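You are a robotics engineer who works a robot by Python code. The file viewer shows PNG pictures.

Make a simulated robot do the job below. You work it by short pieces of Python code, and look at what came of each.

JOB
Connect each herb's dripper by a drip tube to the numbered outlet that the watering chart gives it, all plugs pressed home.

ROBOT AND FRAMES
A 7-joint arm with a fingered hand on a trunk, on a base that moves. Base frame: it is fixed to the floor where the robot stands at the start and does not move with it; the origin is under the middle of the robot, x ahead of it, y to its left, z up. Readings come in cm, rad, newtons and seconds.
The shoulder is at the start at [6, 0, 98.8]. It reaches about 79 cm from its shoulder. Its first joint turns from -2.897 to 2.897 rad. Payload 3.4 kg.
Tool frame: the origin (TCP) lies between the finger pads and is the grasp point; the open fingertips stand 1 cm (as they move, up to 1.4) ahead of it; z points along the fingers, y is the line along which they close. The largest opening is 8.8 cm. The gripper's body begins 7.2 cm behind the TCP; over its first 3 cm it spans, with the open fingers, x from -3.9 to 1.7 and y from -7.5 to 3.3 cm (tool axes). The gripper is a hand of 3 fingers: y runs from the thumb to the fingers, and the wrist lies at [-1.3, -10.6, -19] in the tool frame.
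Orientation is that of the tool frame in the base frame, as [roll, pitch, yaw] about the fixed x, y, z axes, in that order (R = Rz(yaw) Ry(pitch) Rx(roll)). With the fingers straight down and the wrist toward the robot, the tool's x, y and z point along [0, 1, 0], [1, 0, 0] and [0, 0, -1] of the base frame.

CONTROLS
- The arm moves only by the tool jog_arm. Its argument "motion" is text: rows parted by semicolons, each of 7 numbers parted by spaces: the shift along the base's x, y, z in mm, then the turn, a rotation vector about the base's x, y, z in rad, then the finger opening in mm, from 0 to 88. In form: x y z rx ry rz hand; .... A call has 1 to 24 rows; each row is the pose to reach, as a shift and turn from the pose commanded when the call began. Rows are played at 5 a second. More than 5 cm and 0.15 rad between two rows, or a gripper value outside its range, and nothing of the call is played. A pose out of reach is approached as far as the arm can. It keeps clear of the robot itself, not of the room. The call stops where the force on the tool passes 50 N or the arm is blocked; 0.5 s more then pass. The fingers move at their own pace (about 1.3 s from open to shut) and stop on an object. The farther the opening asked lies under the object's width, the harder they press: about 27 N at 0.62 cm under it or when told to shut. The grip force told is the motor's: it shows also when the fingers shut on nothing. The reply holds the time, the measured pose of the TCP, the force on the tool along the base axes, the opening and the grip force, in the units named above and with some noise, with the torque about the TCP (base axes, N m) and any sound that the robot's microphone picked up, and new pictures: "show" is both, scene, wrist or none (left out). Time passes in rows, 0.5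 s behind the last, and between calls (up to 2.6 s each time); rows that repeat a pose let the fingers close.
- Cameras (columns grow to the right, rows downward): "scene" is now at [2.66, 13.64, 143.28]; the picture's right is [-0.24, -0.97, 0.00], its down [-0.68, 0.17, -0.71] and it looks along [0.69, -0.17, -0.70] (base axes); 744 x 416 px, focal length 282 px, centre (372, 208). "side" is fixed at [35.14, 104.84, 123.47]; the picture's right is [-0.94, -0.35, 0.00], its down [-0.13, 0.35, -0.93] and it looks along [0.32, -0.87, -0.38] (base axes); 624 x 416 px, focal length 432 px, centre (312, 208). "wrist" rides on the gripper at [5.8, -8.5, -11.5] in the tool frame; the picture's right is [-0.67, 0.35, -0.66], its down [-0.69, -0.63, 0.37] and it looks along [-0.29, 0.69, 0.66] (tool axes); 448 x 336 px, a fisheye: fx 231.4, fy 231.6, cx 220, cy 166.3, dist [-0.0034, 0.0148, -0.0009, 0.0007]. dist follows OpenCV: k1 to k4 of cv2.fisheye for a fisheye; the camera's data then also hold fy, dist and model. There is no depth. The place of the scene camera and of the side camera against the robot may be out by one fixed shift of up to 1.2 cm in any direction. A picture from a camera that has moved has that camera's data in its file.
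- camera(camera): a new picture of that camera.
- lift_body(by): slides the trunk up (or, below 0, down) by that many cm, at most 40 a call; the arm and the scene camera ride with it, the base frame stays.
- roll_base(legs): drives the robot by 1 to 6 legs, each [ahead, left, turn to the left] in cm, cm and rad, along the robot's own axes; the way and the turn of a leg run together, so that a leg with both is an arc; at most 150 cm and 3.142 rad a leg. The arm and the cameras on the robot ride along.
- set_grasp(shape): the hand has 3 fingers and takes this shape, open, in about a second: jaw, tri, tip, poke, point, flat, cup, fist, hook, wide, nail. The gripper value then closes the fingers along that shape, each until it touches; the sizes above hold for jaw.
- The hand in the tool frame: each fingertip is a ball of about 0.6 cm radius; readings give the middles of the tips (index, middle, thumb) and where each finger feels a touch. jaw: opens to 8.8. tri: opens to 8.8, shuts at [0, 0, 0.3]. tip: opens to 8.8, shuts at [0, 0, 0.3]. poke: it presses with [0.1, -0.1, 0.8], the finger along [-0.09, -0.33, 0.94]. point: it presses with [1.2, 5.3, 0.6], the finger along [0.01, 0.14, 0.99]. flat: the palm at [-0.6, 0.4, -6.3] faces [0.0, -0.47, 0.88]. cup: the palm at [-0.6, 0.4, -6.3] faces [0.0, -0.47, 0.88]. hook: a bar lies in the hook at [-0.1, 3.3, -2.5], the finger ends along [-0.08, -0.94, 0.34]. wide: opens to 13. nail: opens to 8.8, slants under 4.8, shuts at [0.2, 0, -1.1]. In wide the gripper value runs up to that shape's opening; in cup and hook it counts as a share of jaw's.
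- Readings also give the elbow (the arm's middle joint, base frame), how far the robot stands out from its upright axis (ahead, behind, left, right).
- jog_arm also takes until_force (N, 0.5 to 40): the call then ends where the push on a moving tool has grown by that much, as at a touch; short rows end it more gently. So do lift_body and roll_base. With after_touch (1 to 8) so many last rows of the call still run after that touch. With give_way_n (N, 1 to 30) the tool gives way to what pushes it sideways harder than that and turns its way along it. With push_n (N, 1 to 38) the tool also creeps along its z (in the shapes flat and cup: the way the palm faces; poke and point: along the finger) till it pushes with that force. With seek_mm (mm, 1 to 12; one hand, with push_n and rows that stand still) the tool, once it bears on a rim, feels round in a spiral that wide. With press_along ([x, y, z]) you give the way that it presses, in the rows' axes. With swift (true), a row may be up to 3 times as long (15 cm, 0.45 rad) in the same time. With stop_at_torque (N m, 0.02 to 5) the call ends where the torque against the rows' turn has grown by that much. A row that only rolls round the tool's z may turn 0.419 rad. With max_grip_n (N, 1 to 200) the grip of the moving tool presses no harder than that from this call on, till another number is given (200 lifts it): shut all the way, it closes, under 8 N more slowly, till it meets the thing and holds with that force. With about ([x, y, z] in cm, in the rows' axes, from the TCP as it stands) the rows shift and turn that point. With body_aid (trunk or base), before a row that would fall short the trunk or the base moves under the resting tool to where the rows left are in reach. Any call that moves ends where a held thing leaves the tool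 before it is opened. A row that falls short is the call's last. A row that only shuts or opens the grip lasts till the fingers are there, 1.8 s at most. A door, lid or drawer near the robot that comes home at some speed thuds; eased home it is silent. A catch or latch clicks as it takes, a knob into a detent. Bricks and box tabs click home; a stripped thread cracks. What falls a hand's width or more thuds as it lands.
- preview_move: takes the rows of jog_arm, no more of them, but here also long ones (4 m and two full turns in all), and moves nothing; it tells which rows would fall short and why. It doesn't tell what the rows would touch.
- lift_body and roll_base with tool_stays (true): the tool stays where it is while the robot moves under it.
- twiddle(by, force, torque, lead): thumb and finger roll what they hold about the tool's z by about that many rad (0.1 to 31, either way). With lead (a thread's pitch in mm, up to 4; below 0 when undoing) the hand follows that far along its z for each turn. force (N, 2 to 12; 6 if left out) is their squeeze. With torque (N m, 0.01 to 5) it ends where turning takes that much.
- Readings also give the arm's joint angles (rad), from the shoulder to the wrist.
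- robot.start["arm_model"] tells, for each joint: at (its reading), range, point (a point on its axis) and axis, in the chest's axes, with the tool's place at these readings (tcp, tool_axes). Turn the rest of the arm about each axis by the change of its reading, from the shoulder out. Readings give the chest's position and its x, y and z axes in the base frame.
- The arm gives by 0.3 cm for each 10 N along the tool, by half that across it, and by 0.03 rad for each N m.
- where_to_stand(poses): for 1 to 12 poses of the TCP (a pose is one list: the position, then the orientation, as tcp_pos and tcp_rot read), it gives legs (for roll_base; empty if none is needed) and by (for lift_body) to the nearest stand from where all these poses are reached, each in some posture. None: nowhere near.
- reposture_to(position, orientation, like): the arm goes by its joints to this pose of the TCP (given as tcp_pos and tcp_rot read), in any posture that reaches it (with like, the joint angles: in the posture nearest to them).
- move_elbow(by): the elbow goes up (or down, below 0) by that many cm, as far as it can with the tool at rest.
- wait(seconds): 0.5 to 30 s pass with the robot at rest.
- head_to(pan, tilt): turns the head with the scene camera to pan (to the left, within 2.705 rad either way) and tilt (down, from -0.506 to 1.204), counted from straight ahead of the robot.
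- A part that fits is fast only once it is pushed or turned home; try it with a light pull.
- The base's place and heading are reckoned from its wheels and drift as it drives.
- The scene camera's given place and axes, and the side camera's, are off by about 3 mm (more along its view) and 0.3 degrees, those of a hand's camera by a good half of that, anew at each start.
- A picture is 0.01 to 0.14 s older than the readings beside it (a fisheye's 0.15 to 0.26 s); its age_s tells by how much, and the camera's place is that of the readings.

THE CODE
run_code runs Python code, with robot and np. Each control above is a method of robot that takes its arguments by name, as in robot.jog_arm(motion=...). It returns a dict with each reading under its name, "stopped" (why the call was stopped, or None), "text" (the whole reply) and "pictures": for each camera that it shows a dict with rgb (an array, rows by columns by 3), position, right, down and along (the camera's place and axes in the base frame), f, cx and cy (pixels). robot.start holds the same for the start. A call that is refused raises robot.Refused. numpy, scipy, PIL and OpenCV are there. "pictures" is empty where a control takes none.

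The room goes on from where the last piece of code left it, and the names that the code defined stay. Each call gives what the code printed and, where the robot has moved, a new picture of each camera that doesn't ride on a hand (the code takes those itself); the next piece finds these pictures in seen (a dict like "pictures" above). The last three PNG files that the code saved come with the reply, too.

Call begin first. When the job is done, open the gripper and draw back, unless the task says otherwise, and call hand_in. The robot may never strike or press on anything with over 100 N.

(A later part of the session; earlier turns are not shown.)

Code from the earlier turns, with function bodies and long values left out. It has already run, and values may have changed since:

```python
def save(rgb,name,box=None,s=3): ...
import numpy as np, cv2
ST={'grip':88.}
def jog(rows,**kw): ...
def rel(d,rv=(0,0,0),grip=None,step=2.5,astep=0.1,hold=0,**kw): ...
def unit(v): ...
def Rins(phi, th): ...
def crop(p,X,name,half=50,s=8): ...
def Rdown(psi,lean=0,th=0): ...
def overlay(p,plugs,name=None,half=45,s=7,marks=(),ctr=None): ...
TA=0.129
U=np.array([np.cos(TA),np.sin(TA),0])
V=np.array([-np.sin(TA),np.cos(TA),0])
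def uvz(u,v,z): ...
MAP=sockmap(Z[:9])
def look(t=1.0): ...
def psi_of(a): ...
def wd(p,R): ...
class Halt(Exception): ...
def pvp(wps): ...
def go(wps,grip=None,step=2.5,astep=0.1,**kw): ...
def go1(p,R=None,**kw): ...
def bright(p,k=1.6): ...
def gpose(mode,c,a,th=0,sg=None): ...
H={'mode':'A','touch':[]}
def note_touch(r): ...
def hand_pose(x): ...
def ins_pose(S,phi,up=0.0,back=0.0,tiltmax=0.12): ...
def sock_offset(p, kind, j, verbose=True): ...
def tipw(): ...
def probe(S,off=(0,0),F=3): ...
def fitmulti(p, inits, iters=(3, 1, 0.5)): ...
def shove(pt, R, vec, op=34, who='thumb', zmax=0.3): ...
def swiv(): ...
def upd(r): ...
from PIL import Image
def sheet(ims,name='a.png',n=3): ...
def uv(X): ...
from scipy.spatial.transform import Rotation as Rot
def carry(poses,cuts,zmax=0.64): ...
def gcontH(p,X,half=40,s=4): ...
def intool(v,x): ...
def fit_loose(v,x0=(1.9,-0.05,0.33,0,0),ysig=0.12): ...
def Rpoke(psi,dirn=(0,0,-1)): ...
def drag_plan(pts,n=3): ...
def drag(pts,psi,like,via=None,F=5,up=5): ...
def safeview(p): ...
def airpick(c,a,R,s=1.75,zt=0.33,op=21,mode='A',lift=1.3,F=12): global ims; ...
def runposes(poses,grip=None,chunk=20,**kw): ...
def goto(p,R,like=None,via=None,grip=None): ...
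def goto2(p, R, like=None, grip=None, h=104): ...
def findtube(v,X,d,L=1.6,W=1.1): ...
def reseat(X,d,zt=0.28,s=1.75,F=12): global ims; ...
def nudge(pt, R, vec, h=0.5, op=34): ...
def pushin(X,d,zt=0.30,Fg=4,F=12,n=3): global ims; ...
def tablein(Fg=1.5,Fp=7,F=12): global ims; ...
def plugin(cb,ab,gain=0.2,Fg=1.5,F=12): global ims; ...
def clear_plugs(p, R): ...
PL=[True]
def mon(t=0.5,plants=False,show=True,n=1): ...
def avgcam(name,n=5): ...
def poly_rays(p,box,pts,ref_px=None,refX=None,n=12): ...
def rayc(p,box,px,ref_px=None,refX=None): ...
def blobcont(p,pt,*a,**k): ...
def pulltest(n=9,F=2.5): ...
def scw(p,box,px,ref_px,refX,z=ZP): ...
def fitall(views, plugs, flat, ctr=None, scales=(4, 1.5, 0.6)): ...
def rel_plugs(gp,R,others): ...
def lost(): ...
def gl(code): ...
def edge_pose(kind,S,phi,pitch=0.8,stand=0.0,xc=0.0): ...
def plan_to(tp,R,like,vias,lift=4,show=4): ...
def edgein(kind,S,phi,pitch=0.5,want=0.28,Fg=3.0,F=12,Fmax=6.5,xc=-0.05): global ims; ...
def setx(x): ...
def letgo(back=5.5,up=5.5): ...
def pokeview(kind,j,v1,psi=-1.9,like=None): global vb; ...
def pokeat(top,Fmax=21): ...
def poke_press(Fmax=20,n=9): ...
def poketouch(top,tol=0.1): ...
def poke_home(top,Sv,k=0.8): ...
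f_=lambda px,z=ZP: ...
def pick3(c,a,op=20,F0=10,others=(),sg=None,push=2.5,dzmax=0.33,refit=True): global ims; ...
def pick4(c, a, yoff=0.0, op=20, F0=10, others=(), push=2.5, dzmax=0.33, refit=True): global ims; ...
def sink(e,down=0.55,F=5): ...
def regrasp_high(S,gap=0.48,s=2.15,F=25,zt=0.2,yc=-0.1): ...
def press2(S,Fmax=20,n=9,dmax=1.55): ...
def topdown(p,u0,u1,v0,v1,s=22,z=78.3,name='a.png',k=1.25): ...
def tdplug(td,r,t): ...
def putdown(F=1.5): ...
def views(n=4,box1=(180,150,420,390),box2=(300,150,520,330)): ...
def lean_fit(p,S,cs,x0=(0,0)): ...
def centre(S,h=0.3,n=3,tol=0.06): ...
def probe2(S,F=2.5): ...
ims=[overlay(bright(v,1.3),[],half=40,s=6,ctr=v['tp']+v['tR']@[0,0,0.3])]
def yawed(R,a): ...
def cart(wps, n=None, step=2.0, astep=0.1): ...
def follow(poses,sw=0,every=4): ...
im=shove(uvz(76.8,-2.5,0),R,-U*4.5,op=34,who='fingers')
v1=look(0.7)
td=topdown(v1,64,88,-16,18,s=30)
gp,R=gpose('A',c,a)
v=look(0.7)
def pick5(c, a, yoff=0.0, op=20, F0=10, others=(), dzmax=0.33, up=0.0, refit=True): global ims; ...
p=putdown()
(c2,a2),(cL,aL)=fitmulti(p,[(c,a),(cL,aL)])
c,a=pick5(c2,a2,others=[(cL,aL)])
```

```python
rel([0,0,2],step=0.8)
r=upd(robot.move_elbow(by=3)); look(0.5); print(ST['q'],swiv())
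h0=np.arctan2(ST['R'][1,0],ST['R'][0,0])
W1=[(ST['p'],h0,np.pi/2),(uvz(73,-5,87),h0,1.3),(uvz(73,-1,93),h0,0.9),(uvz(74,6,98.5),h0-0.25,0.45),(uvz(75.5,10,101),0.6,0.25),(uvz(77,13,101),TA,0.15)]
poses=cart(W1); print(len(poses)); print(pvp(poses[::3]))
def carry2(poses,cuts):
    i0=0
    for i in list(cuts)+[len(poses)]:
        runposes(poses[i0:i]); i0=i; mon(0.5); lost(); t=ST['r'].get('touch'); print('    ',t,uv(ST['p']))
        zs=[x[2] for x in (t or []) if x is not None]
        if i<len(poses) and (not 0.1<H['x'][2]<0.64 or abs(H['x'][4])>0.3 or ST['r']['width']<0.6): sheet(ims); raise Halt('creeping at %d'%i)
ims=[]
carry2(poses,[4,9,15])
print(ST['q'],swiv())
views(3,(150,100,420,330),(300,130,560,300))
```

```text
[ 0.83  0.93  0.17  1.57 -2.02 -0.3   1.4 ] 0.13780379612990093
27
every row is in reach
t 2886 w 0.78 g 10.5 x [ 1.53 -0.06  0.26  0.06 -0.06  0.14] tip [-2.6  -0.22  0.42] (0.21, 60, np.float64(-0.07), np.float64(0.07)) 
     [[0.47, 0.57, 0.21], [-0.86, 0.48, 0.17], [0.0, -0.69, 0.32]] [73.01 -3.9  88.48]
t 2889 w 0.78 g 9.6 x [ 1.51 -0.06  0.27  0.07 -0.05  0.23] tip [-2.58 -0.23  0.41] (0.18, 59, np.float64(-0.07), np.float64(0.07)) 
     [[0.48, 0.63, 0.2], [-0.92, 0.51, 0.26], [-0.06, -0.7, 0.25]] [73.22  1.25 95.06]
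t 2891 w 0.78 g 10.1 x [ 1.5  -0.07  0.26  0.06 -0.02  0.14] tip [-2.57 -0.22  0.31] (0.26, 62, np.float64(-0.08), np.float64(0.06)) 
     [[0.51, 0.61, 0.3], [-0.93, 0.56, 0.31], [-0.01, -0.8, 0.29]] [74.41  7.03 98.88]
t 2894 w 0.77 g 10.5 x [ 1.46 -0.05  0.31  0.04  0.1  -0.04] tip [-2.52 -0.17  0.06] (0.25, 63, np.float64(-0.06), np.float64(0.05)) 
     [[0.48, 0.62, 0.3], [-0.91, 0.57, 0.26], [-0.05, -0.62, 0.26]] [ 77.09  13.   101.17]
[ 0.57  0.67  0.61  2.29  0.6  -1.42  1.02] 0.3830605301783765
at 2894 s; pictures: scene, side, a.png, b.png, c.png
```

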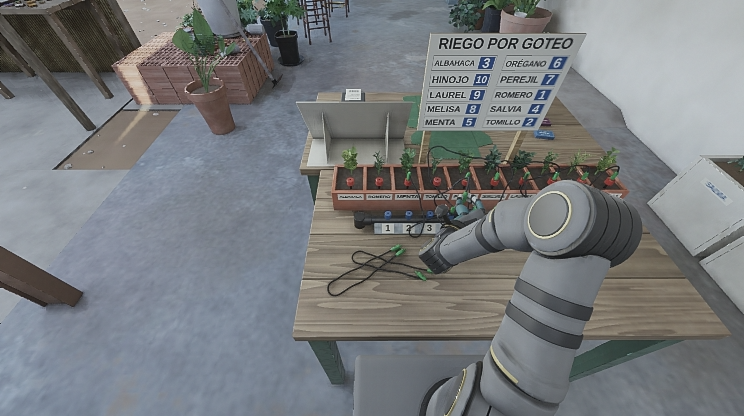

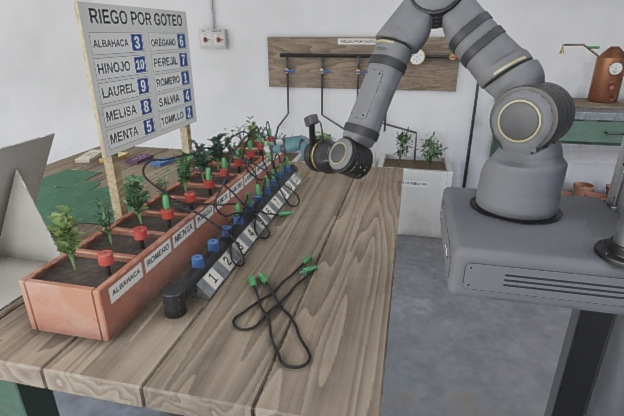

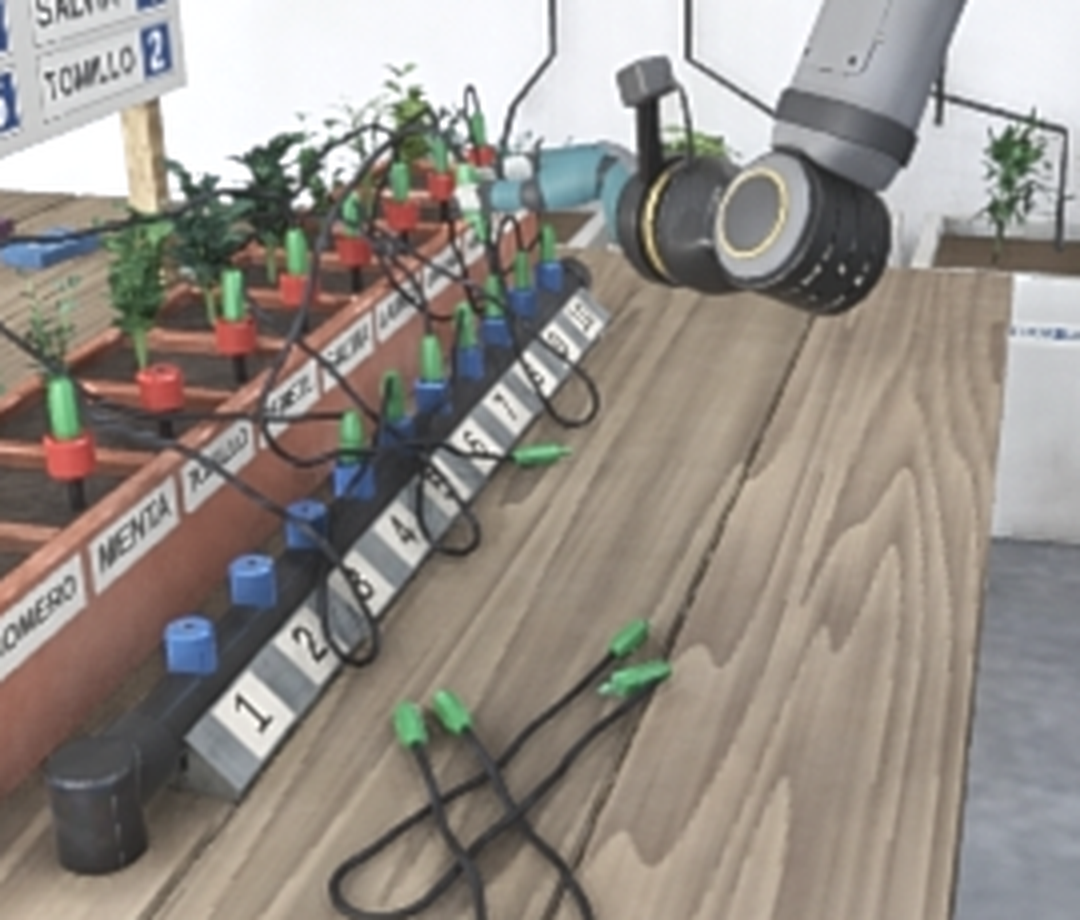

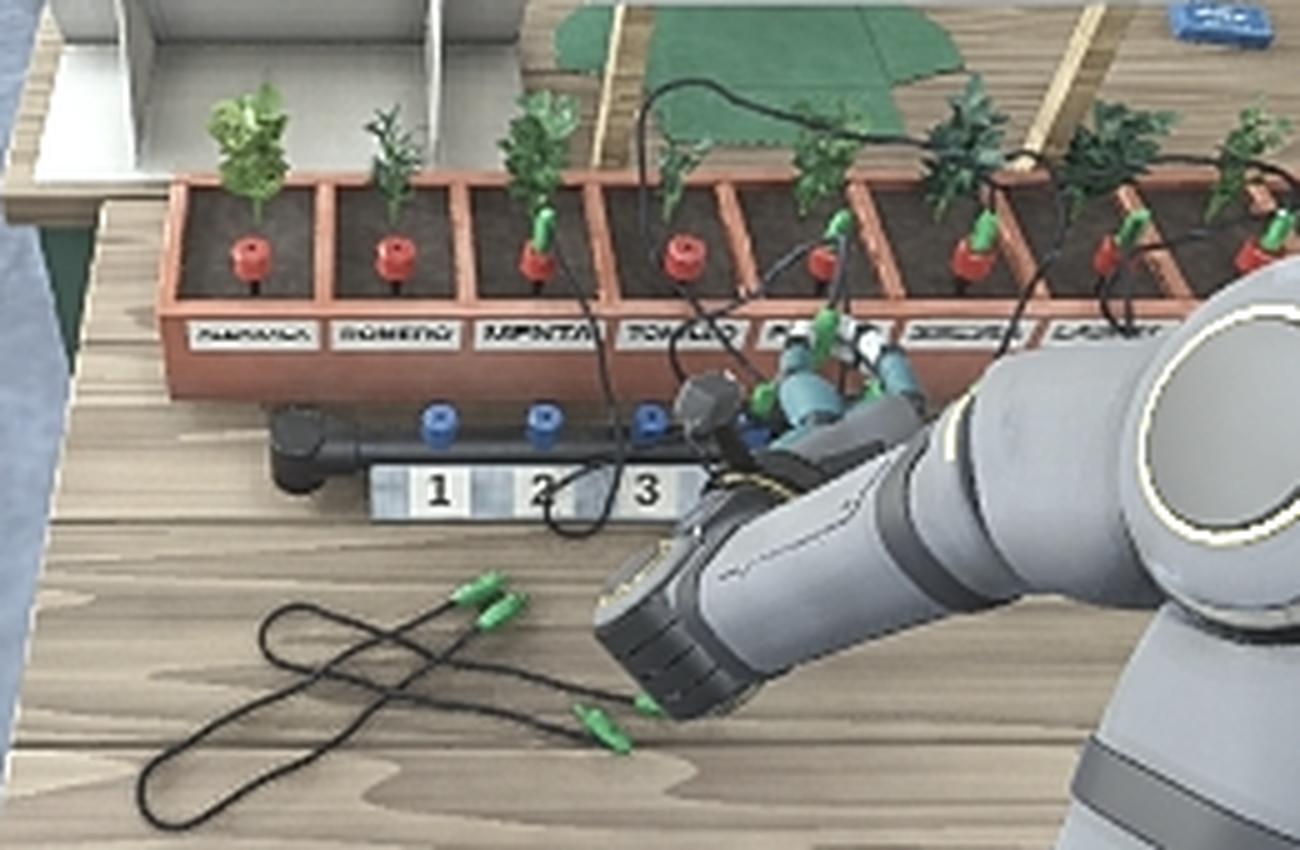

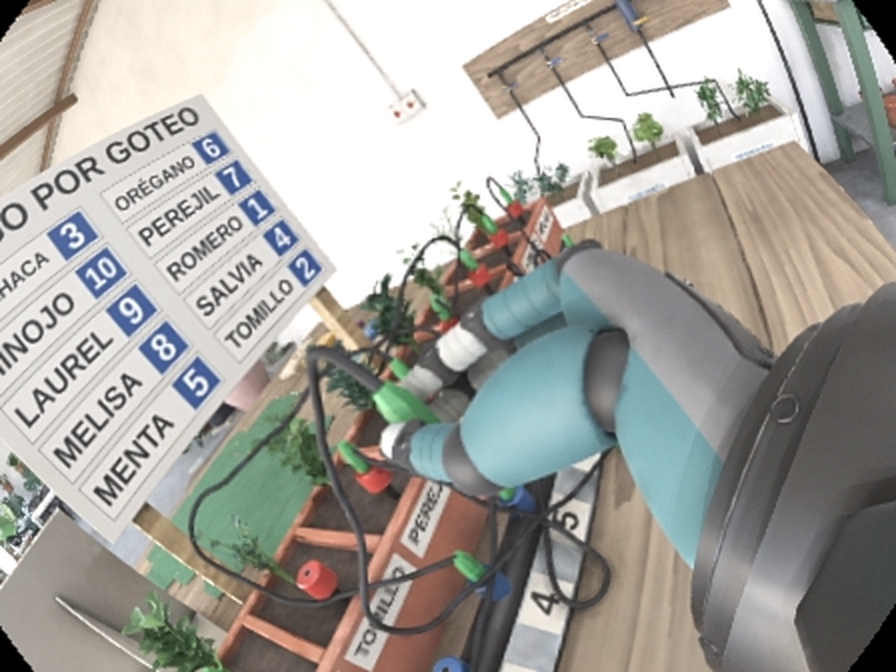

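```python
def rolled(R,a): 
    h=unit(R[:,2]*[1,1,0]); return Rot.from_rotvec(h*a).as_matrix()@R
Rb=Rins(TA+0.1,0.05)
wps=[(uvz(78,13,100),rolled(Rb,-0.4)),(uvz(84,12,98.5),rolled(Rb,-0.4))]
print(pvp(wps))
go(wps,grip=0,step=1.5); p=mon(0.5); lost(); print(ST['r'].get('touch'),ST['q'],swiv())
views(3,(130,100,400,330),(320,120,560,280))
```

```text
every row is in reach
t 2897 w 0.86 g 10.3 x [ 1.52 -0.06  0.34  0.04  0.11  0.1 ] tip [-2.58 -0.16  0.05] (0.1, 57, np.float64(-0.06), np.float64(0.05)) 
[[0.55, 0.51, 0.24], [-0.93, 0.46, 0.25], [0.03, -0.64, 0.26]] [ 0.38  1.02  0.32  1.89  0.23 -1.6   0.89] 0.3028721116605921
at 2898 s; pictures: scene, side, a.png, b.png, c.png
```

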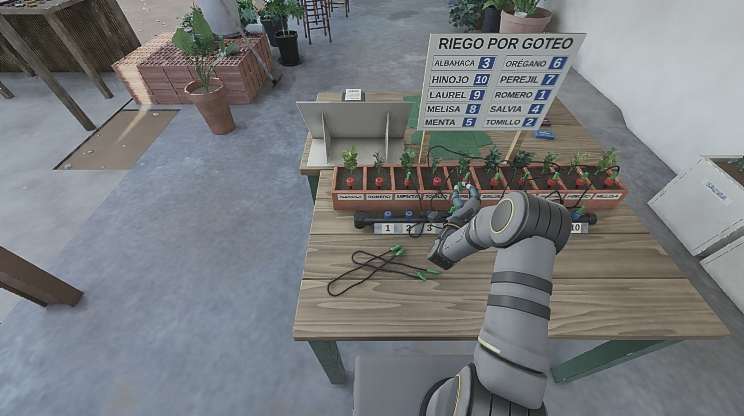

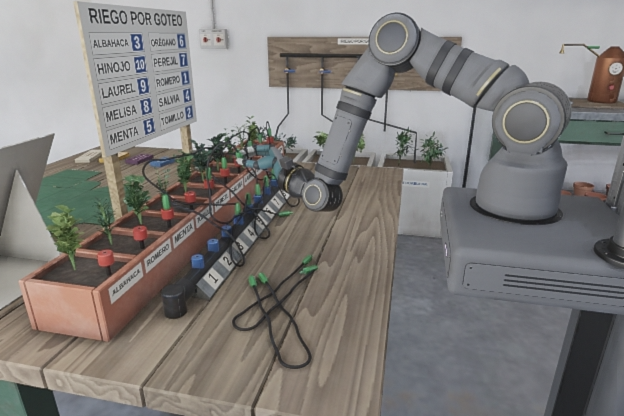

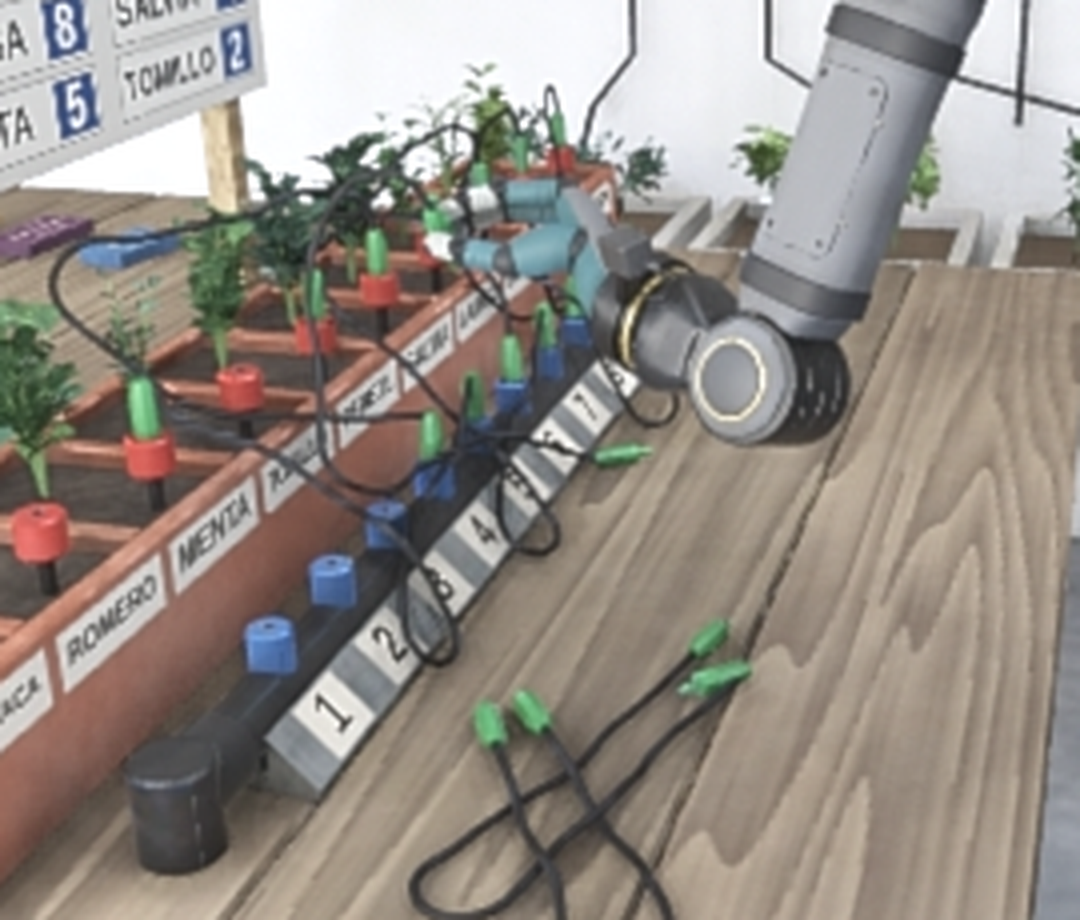

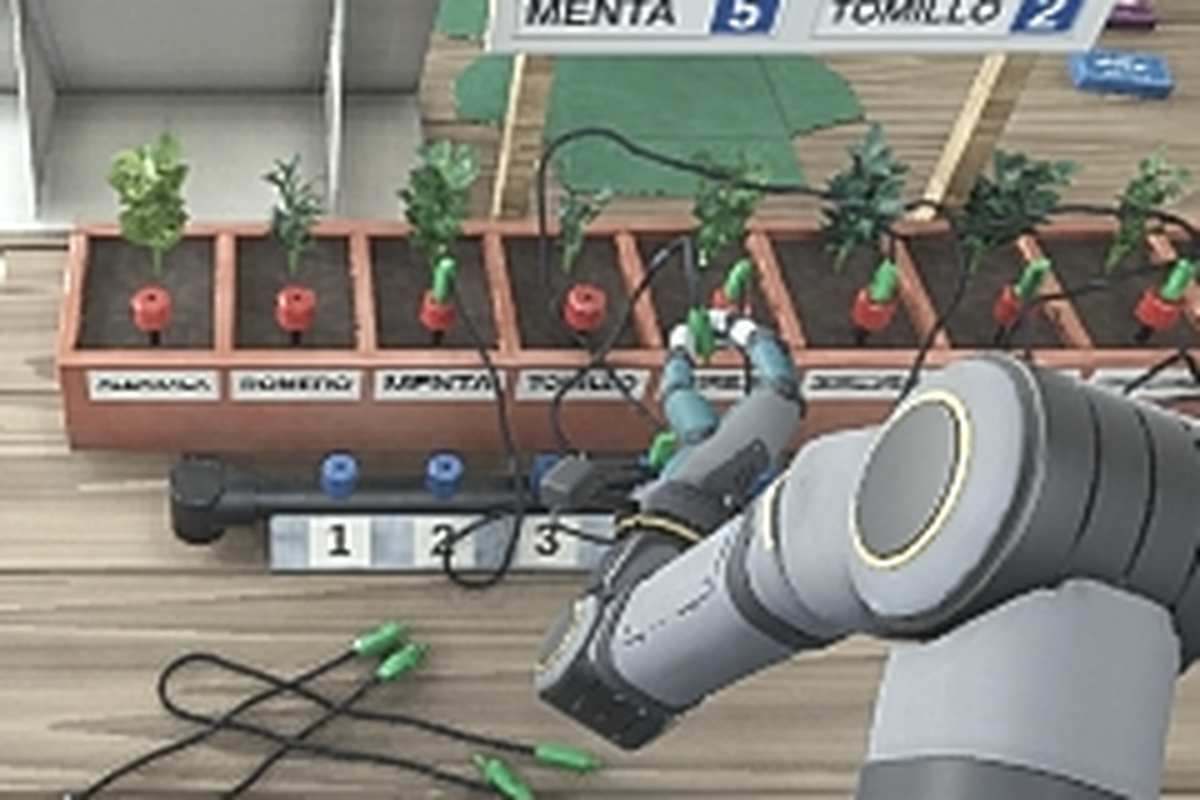

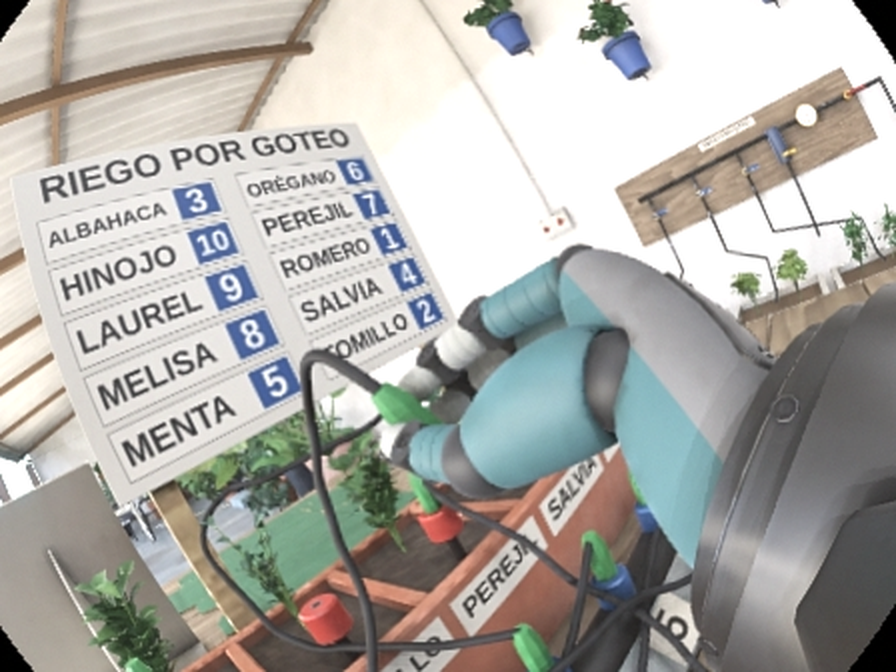

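```python
S=MAP['r'][3]; xk=H['x'][:5].copy(); print(xk)
Rb=Rins(TA,0.03)
wps=[(uvz(89,13,97.5),rolled(Rb,-0.2)),(uvz(93.5,15,96.5),Rb)]
print(pvp(wps))
go(wps,grip=0,step=1.2); PL[0]=True; p=mon(0.5,n=2); lost(); print(ST['r'].get('touch'),ST['q'],swiv(),ST['r']['mean force'])
views(3,(110,100,380,330),(320,120,560,280))
```

```text
[ 1.52 -0.06  0.34  0.04  0.11]
every row is in reach
t 2905 w 0.85 g 10.0 x [ 1.01 -0.07  0.31  0.01  0.43 -0.53] tip [-1.92 -0.09 -0.51] (1.89, 90, np.float64(-0.08), np.float64(0.06)) 
[[0.59, 0.53, 0.31], [-0.93, 0.38, 0.35], [0.01, -0.7, 0.3]] [ 0.31  1.23  0.53  1.4   0.49 -1.29  0.86] 0.5232240585796536 [0.07, -0.16, -0.06]
at 2905 s; pictures: scene, side, a.png, b.png, c.png
```

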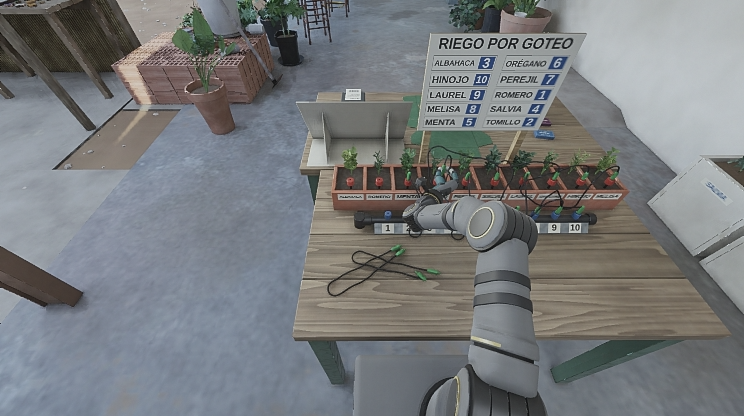

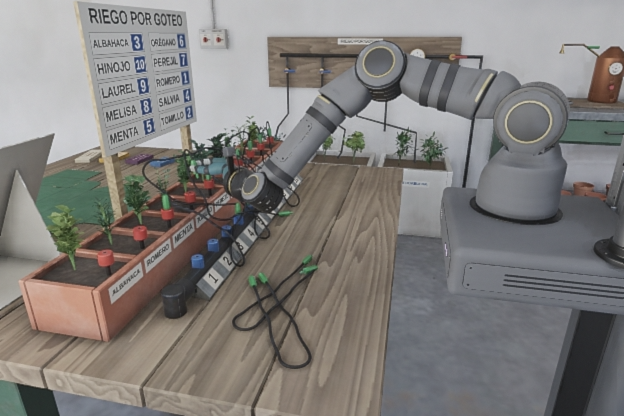

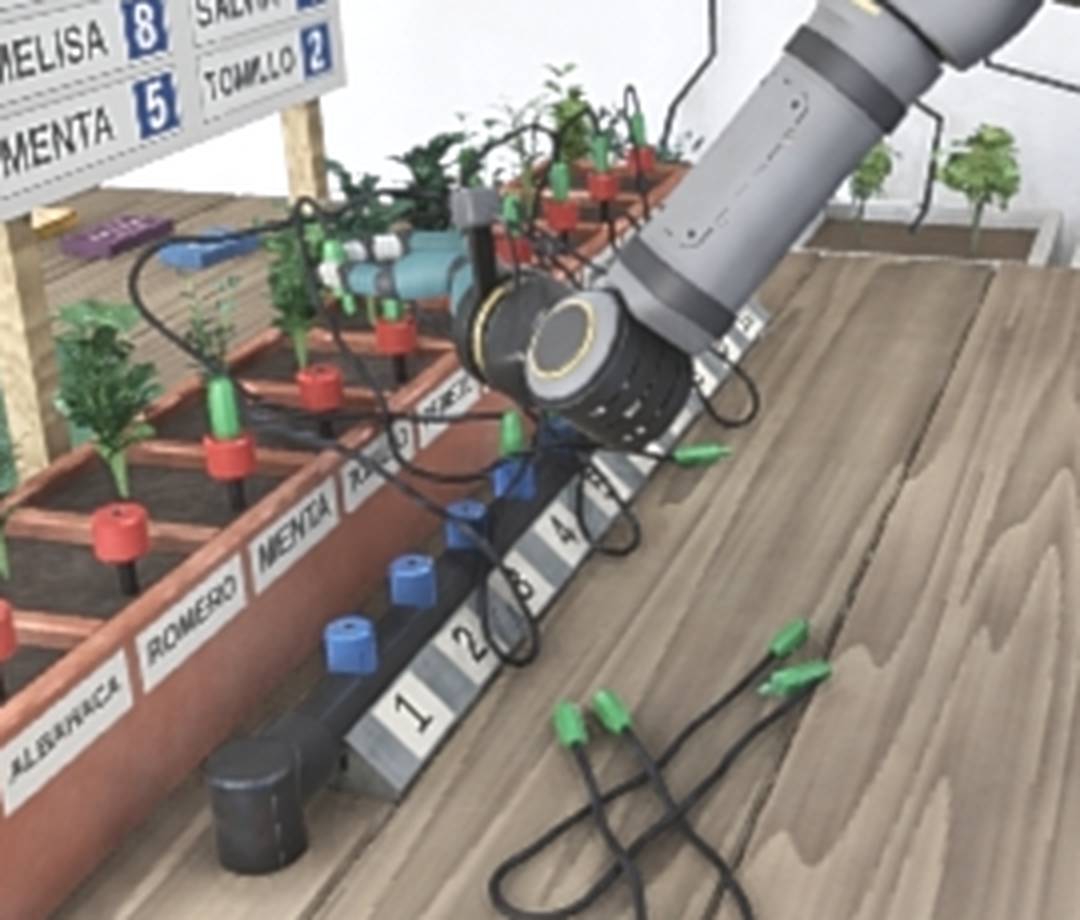

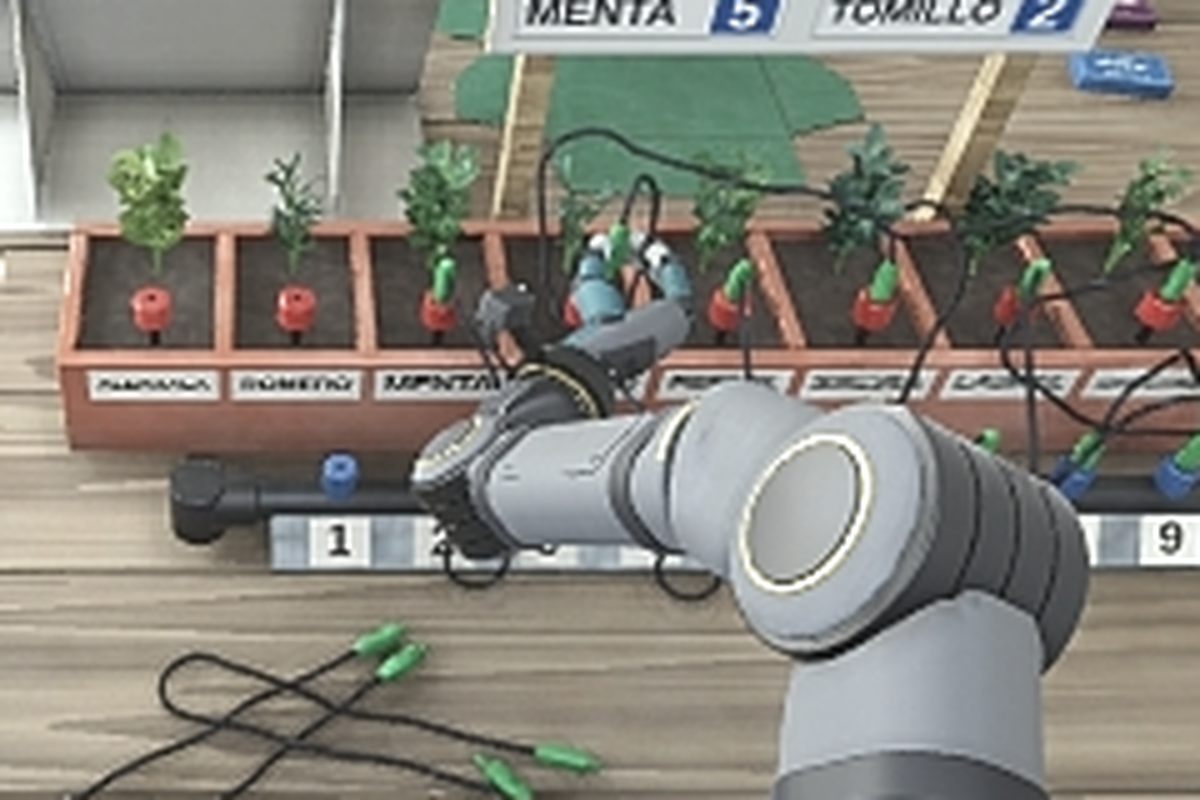

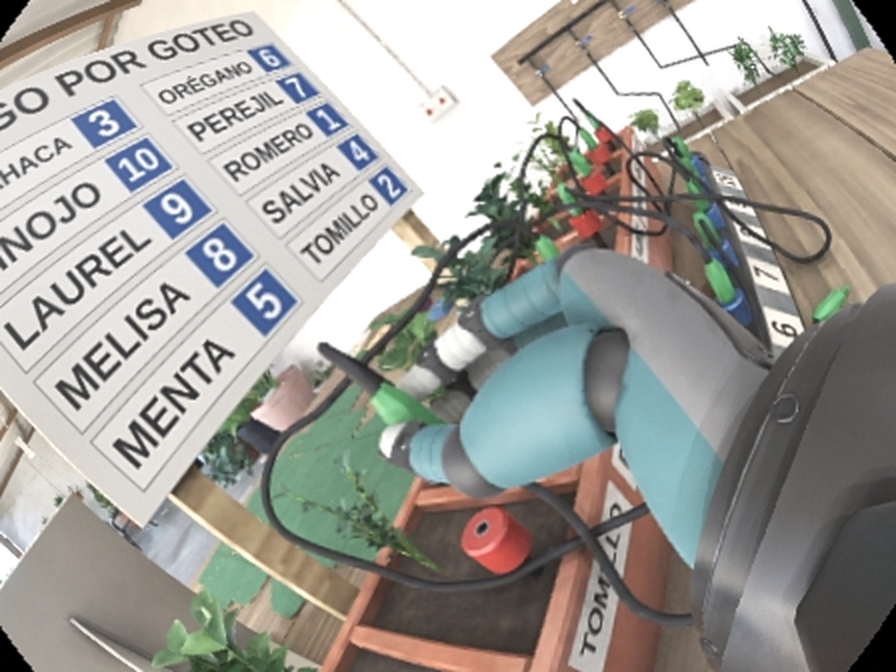

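```python
setx(xk); p=look(0.5)
im1=intool(p,xk); im2=intool(p,[1.52,-0.06,0.34,0.04,0.22])
sheet([im1,im2],n=2)
ps=avgcam('side',5); crop(ps,ST['p']-[0,0,2],'c.png',24,20)
pc=avgcam('scene',3)
c_,a_=hand_pose(np.array(xk)); cw=ST['p']+ST['R']@c_; aw=ST['R']@a_
ov=overlay(bright(ps,1.2),[(cw,aw)],half=24,s=20,ctr=ST['p']-[0,0,2]); Image.fromarray(ov).save('b.png') if isinstance(ov,np.ndarray) else ov.save('b.png')
print(uv(cw),aw,sock_offset(p,'r',3))
```

```text
offset [-0.01  0.19 -0.12] holes ['r3'] outlines ['b2', 'b3', 'r3'] 0.39
[93.71 15.05 94.82] [-0.14  0.02 -0.99] [-0.01  0.19 -0.12]
at 2905 s; pictures: scene, side, a.png, c.png, b.png
```

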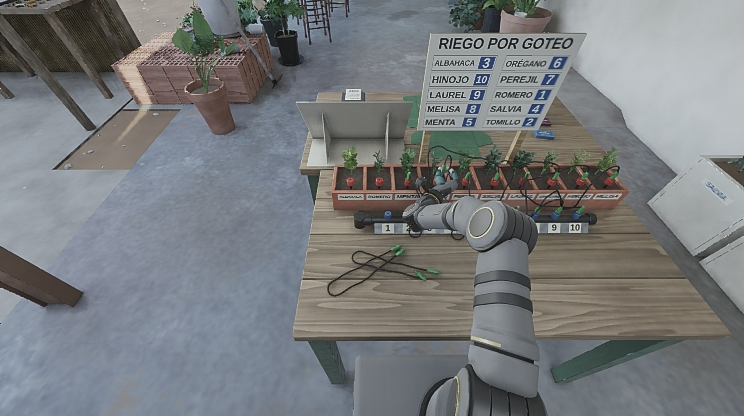

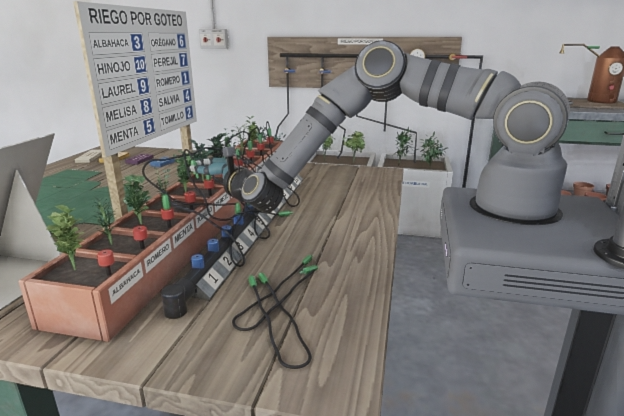

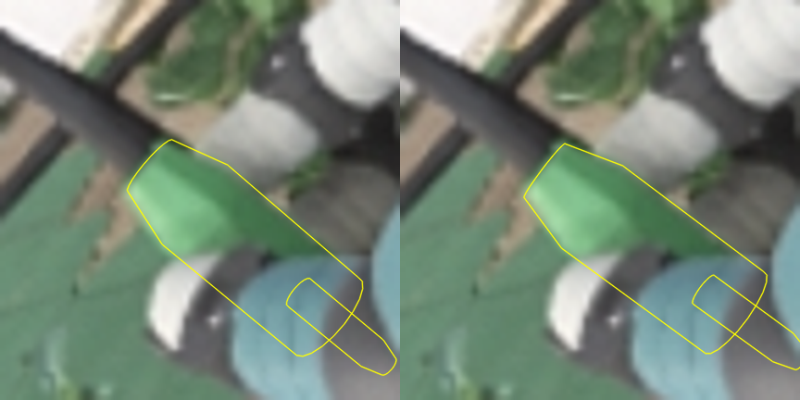

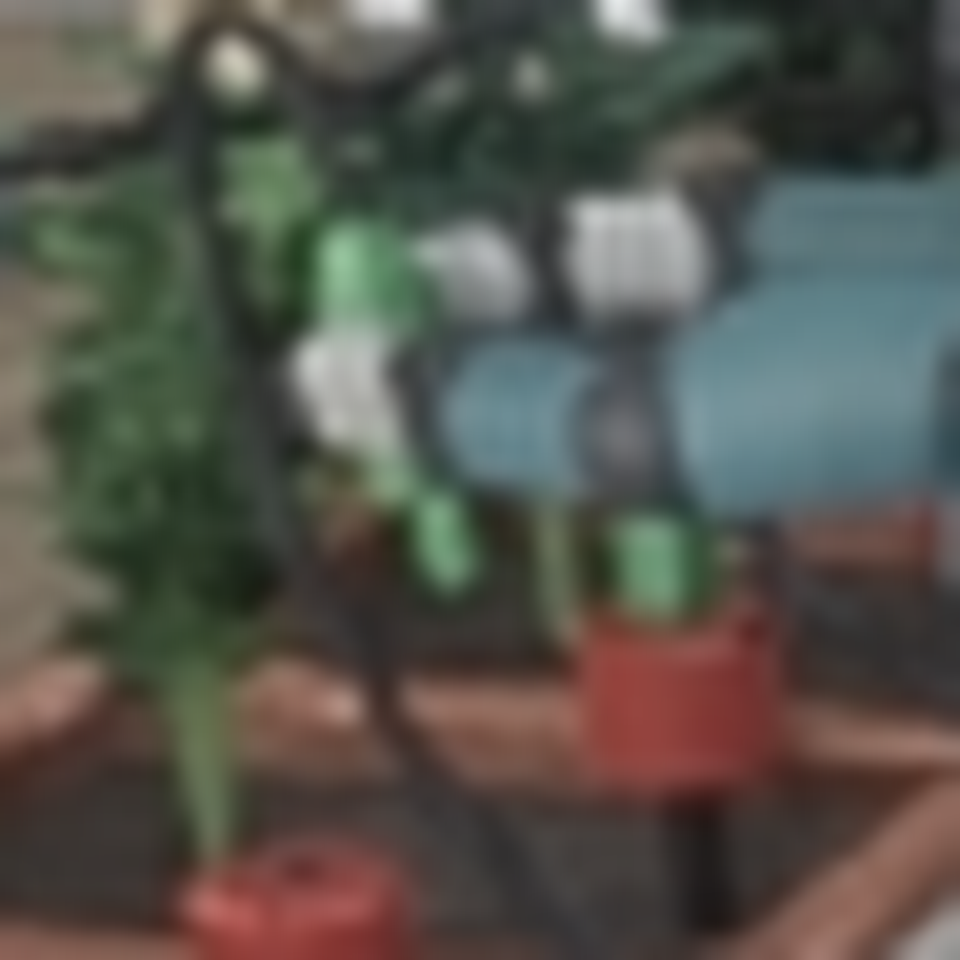

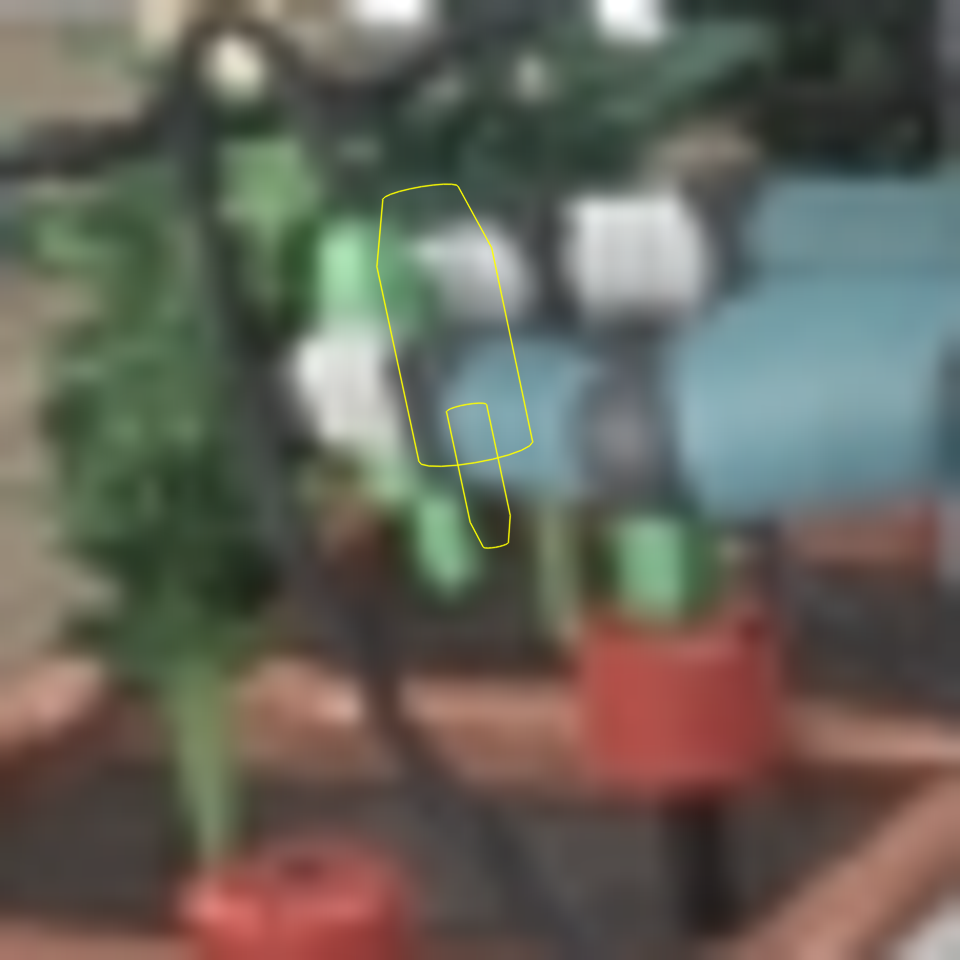

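```python
xk=np.array([1.52,-0.06,0.34,0.04,0.17]); setx(xk)
S=MAP['r'][3]+np.array([-0.01,0.19,-0.12])
phi=0.0
tp,R=ins_pose(S,phi,0.7); print(R@H['a'],uv(tp),wd(tp,R))
wps=[(tp-V*2.8+[0,0,2.5],R),(tp-V*2.8-U*0.0,R),(tp,R)]
print(pvp(wps))
go(wps,grip=0,step=0.9); p=look(0.7); lost(); print(ST['r'].get('touch'),ST['q'],swiv(),ST['r']['mean force'],ST['r']['width'])
d=sock_offset(p,'r',3); S=MAP['r'][3]+d; print('tip-S',uv(tipw()-S))
save(bright(p,1.3)['rgb'],'a.png',(110,110,350,320),4)
ps=avgcam('side',5); crop(ps,S+[0,0,1.5],'c.png',24,20)
sheet([intool(p,xk)],n=1,name='b.png') if 'name' in sheet.__code__.co_varnames else None
```

```text
[-0.17 -0.01 -0.99] [95.42 15.59 93.62] 51.15646592967508
every row is in reach
[[0.45, 0.53, 0.18], [-0.99, 0.41, 0.33], [-0.01, -0.85, 0.24]] [ 0.24  1.37  0.5   1.2   0.46 -1.27  0.85] 0.5276993549047049 [-0.15, -0.2, 0.27] 0.92
   offset [ 0.06  0.17 -0.08] holes [] outlines ['b2', 'b3', 'r3'] 0.68
tip-S [-0.04  0.13  0.93]
at 2909 s; pictures: scene, side, a.png, c.png, b.png
```

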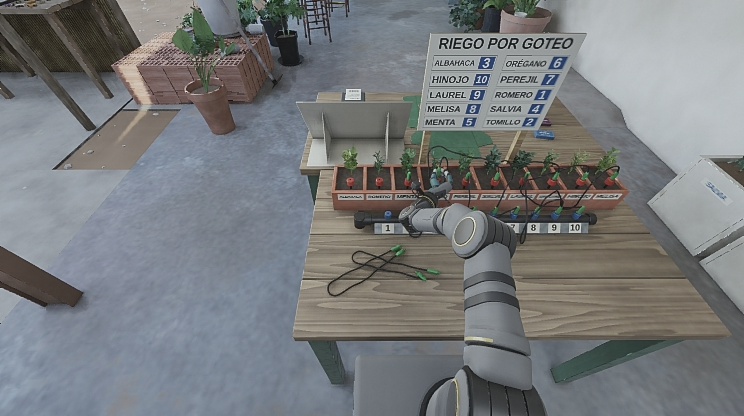

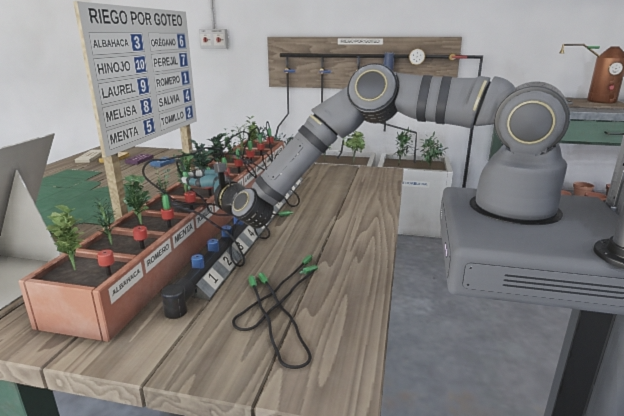

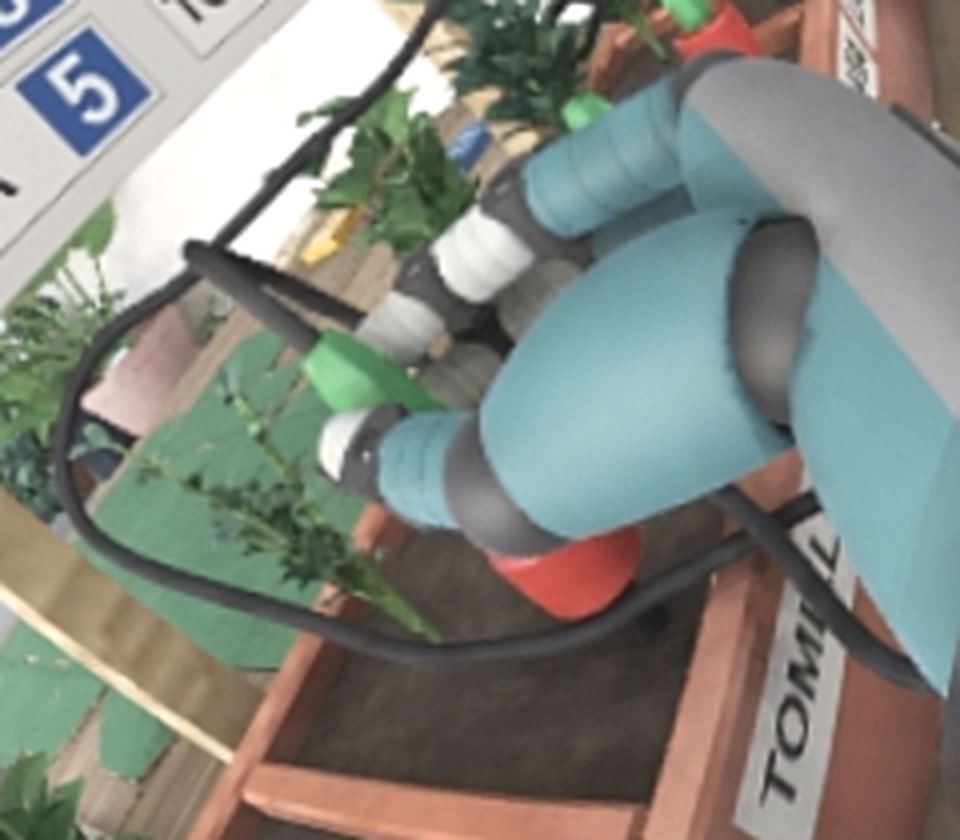

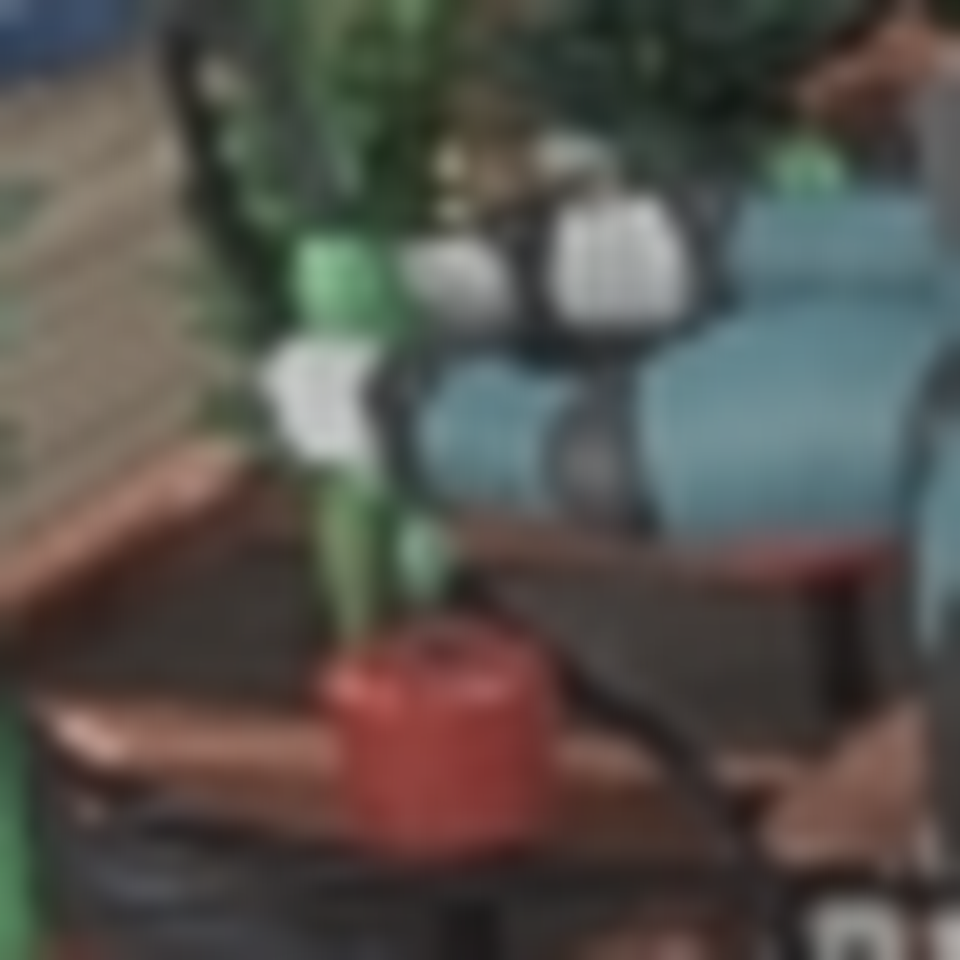

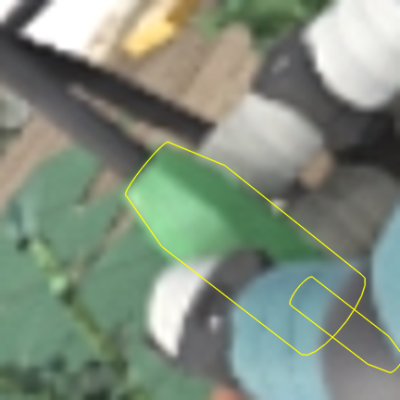

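```python
H['snap']=False; S=S-U*0.06; H['S']=S
dep,p=probe(S,F=2.5)
print(ST['r'].get('touch'))
ps=avgcam('side',5); crop(ps,S+[0,0,1.5],'c.png',24,20)
sheet([intool(p,xk)],n=1)
```

```text
probe off [0 0] -> tip-S [-0.14 -0.15 -0.01] F [-0.04, -0.08, 0.47] w 0.92 stopped  
[[0.64, 0.49, 0.15], [-0.89, 0.43, 0.31], [0.06, -0.68, 0.11]]
at 2912 s; pictures: scene, side, c.png, a.png
```

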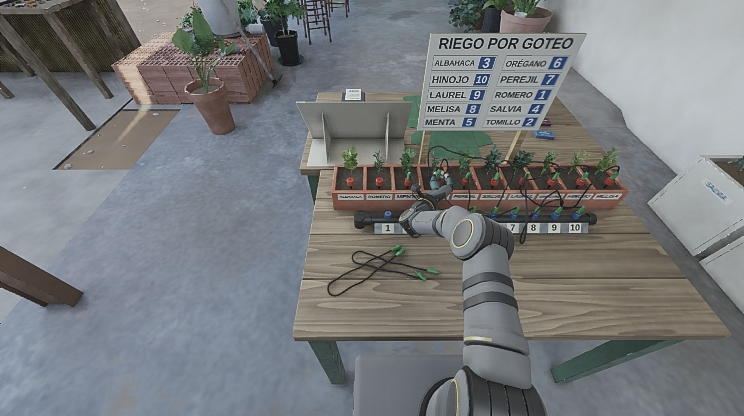

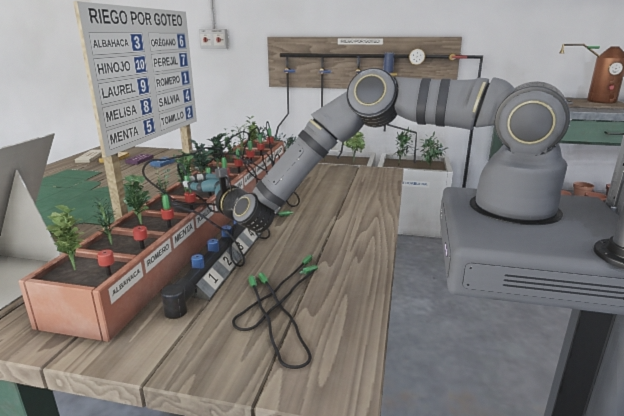

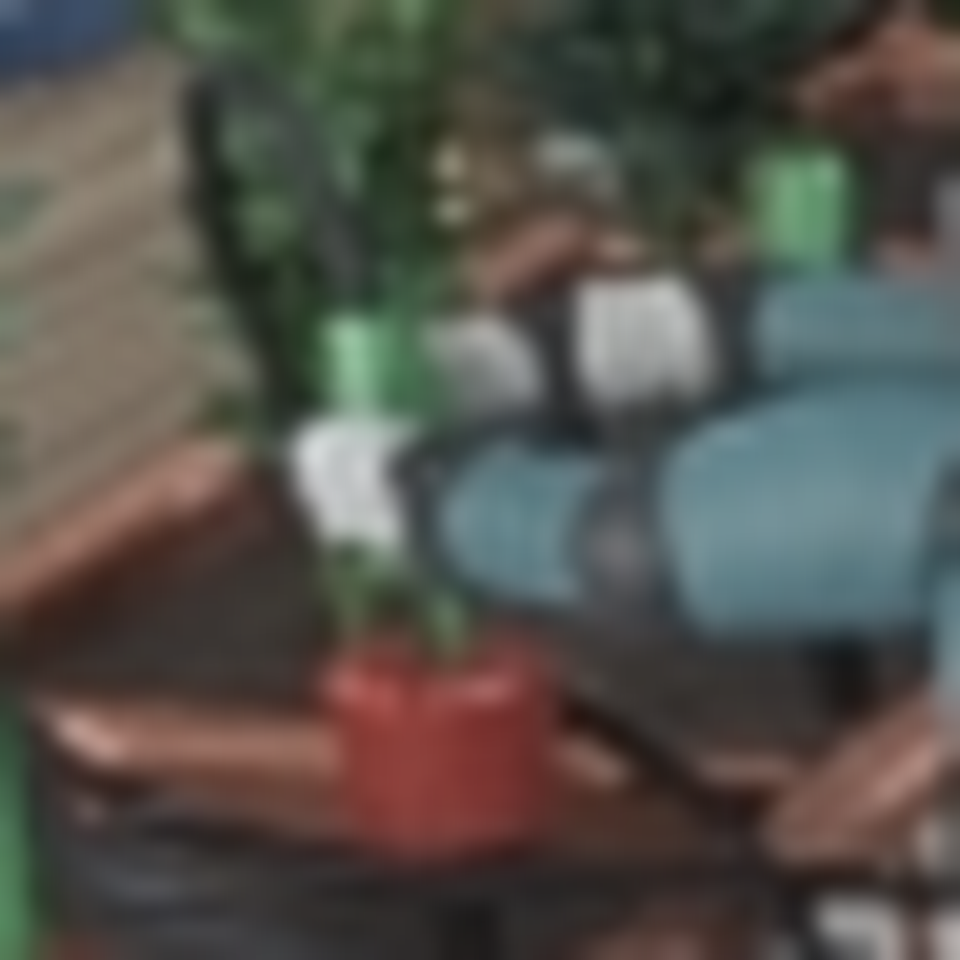

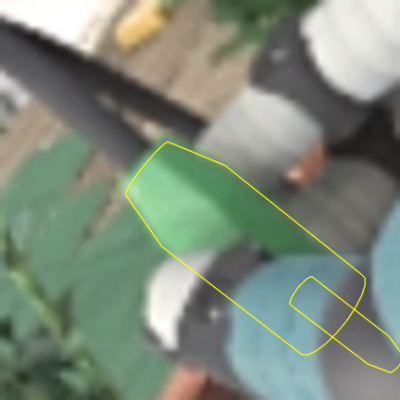

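```python
centre(S,h=0.15)
dep,p=probe2(S)
print(ST['r'].get('touch'))
ps=avgcam('side',5); crop(ps,S+[0,0,1.5],'c.png',24,20)
sheet([intool(p,xk)],n=1)
```

```text
centred [-0.02  0.11 -0.01]
probe2 tip-S [ 0.   -0.17 -0.15] F [-0.16, -0.64, 2.11] w 0.8 stopped
[[0.59, 0.64, 0.24], [-0.91, 0.44, 0.29], [0.14, -0.6, 0.36]]
at 2919 s; pictures: scene, side, c.png, a.png
```

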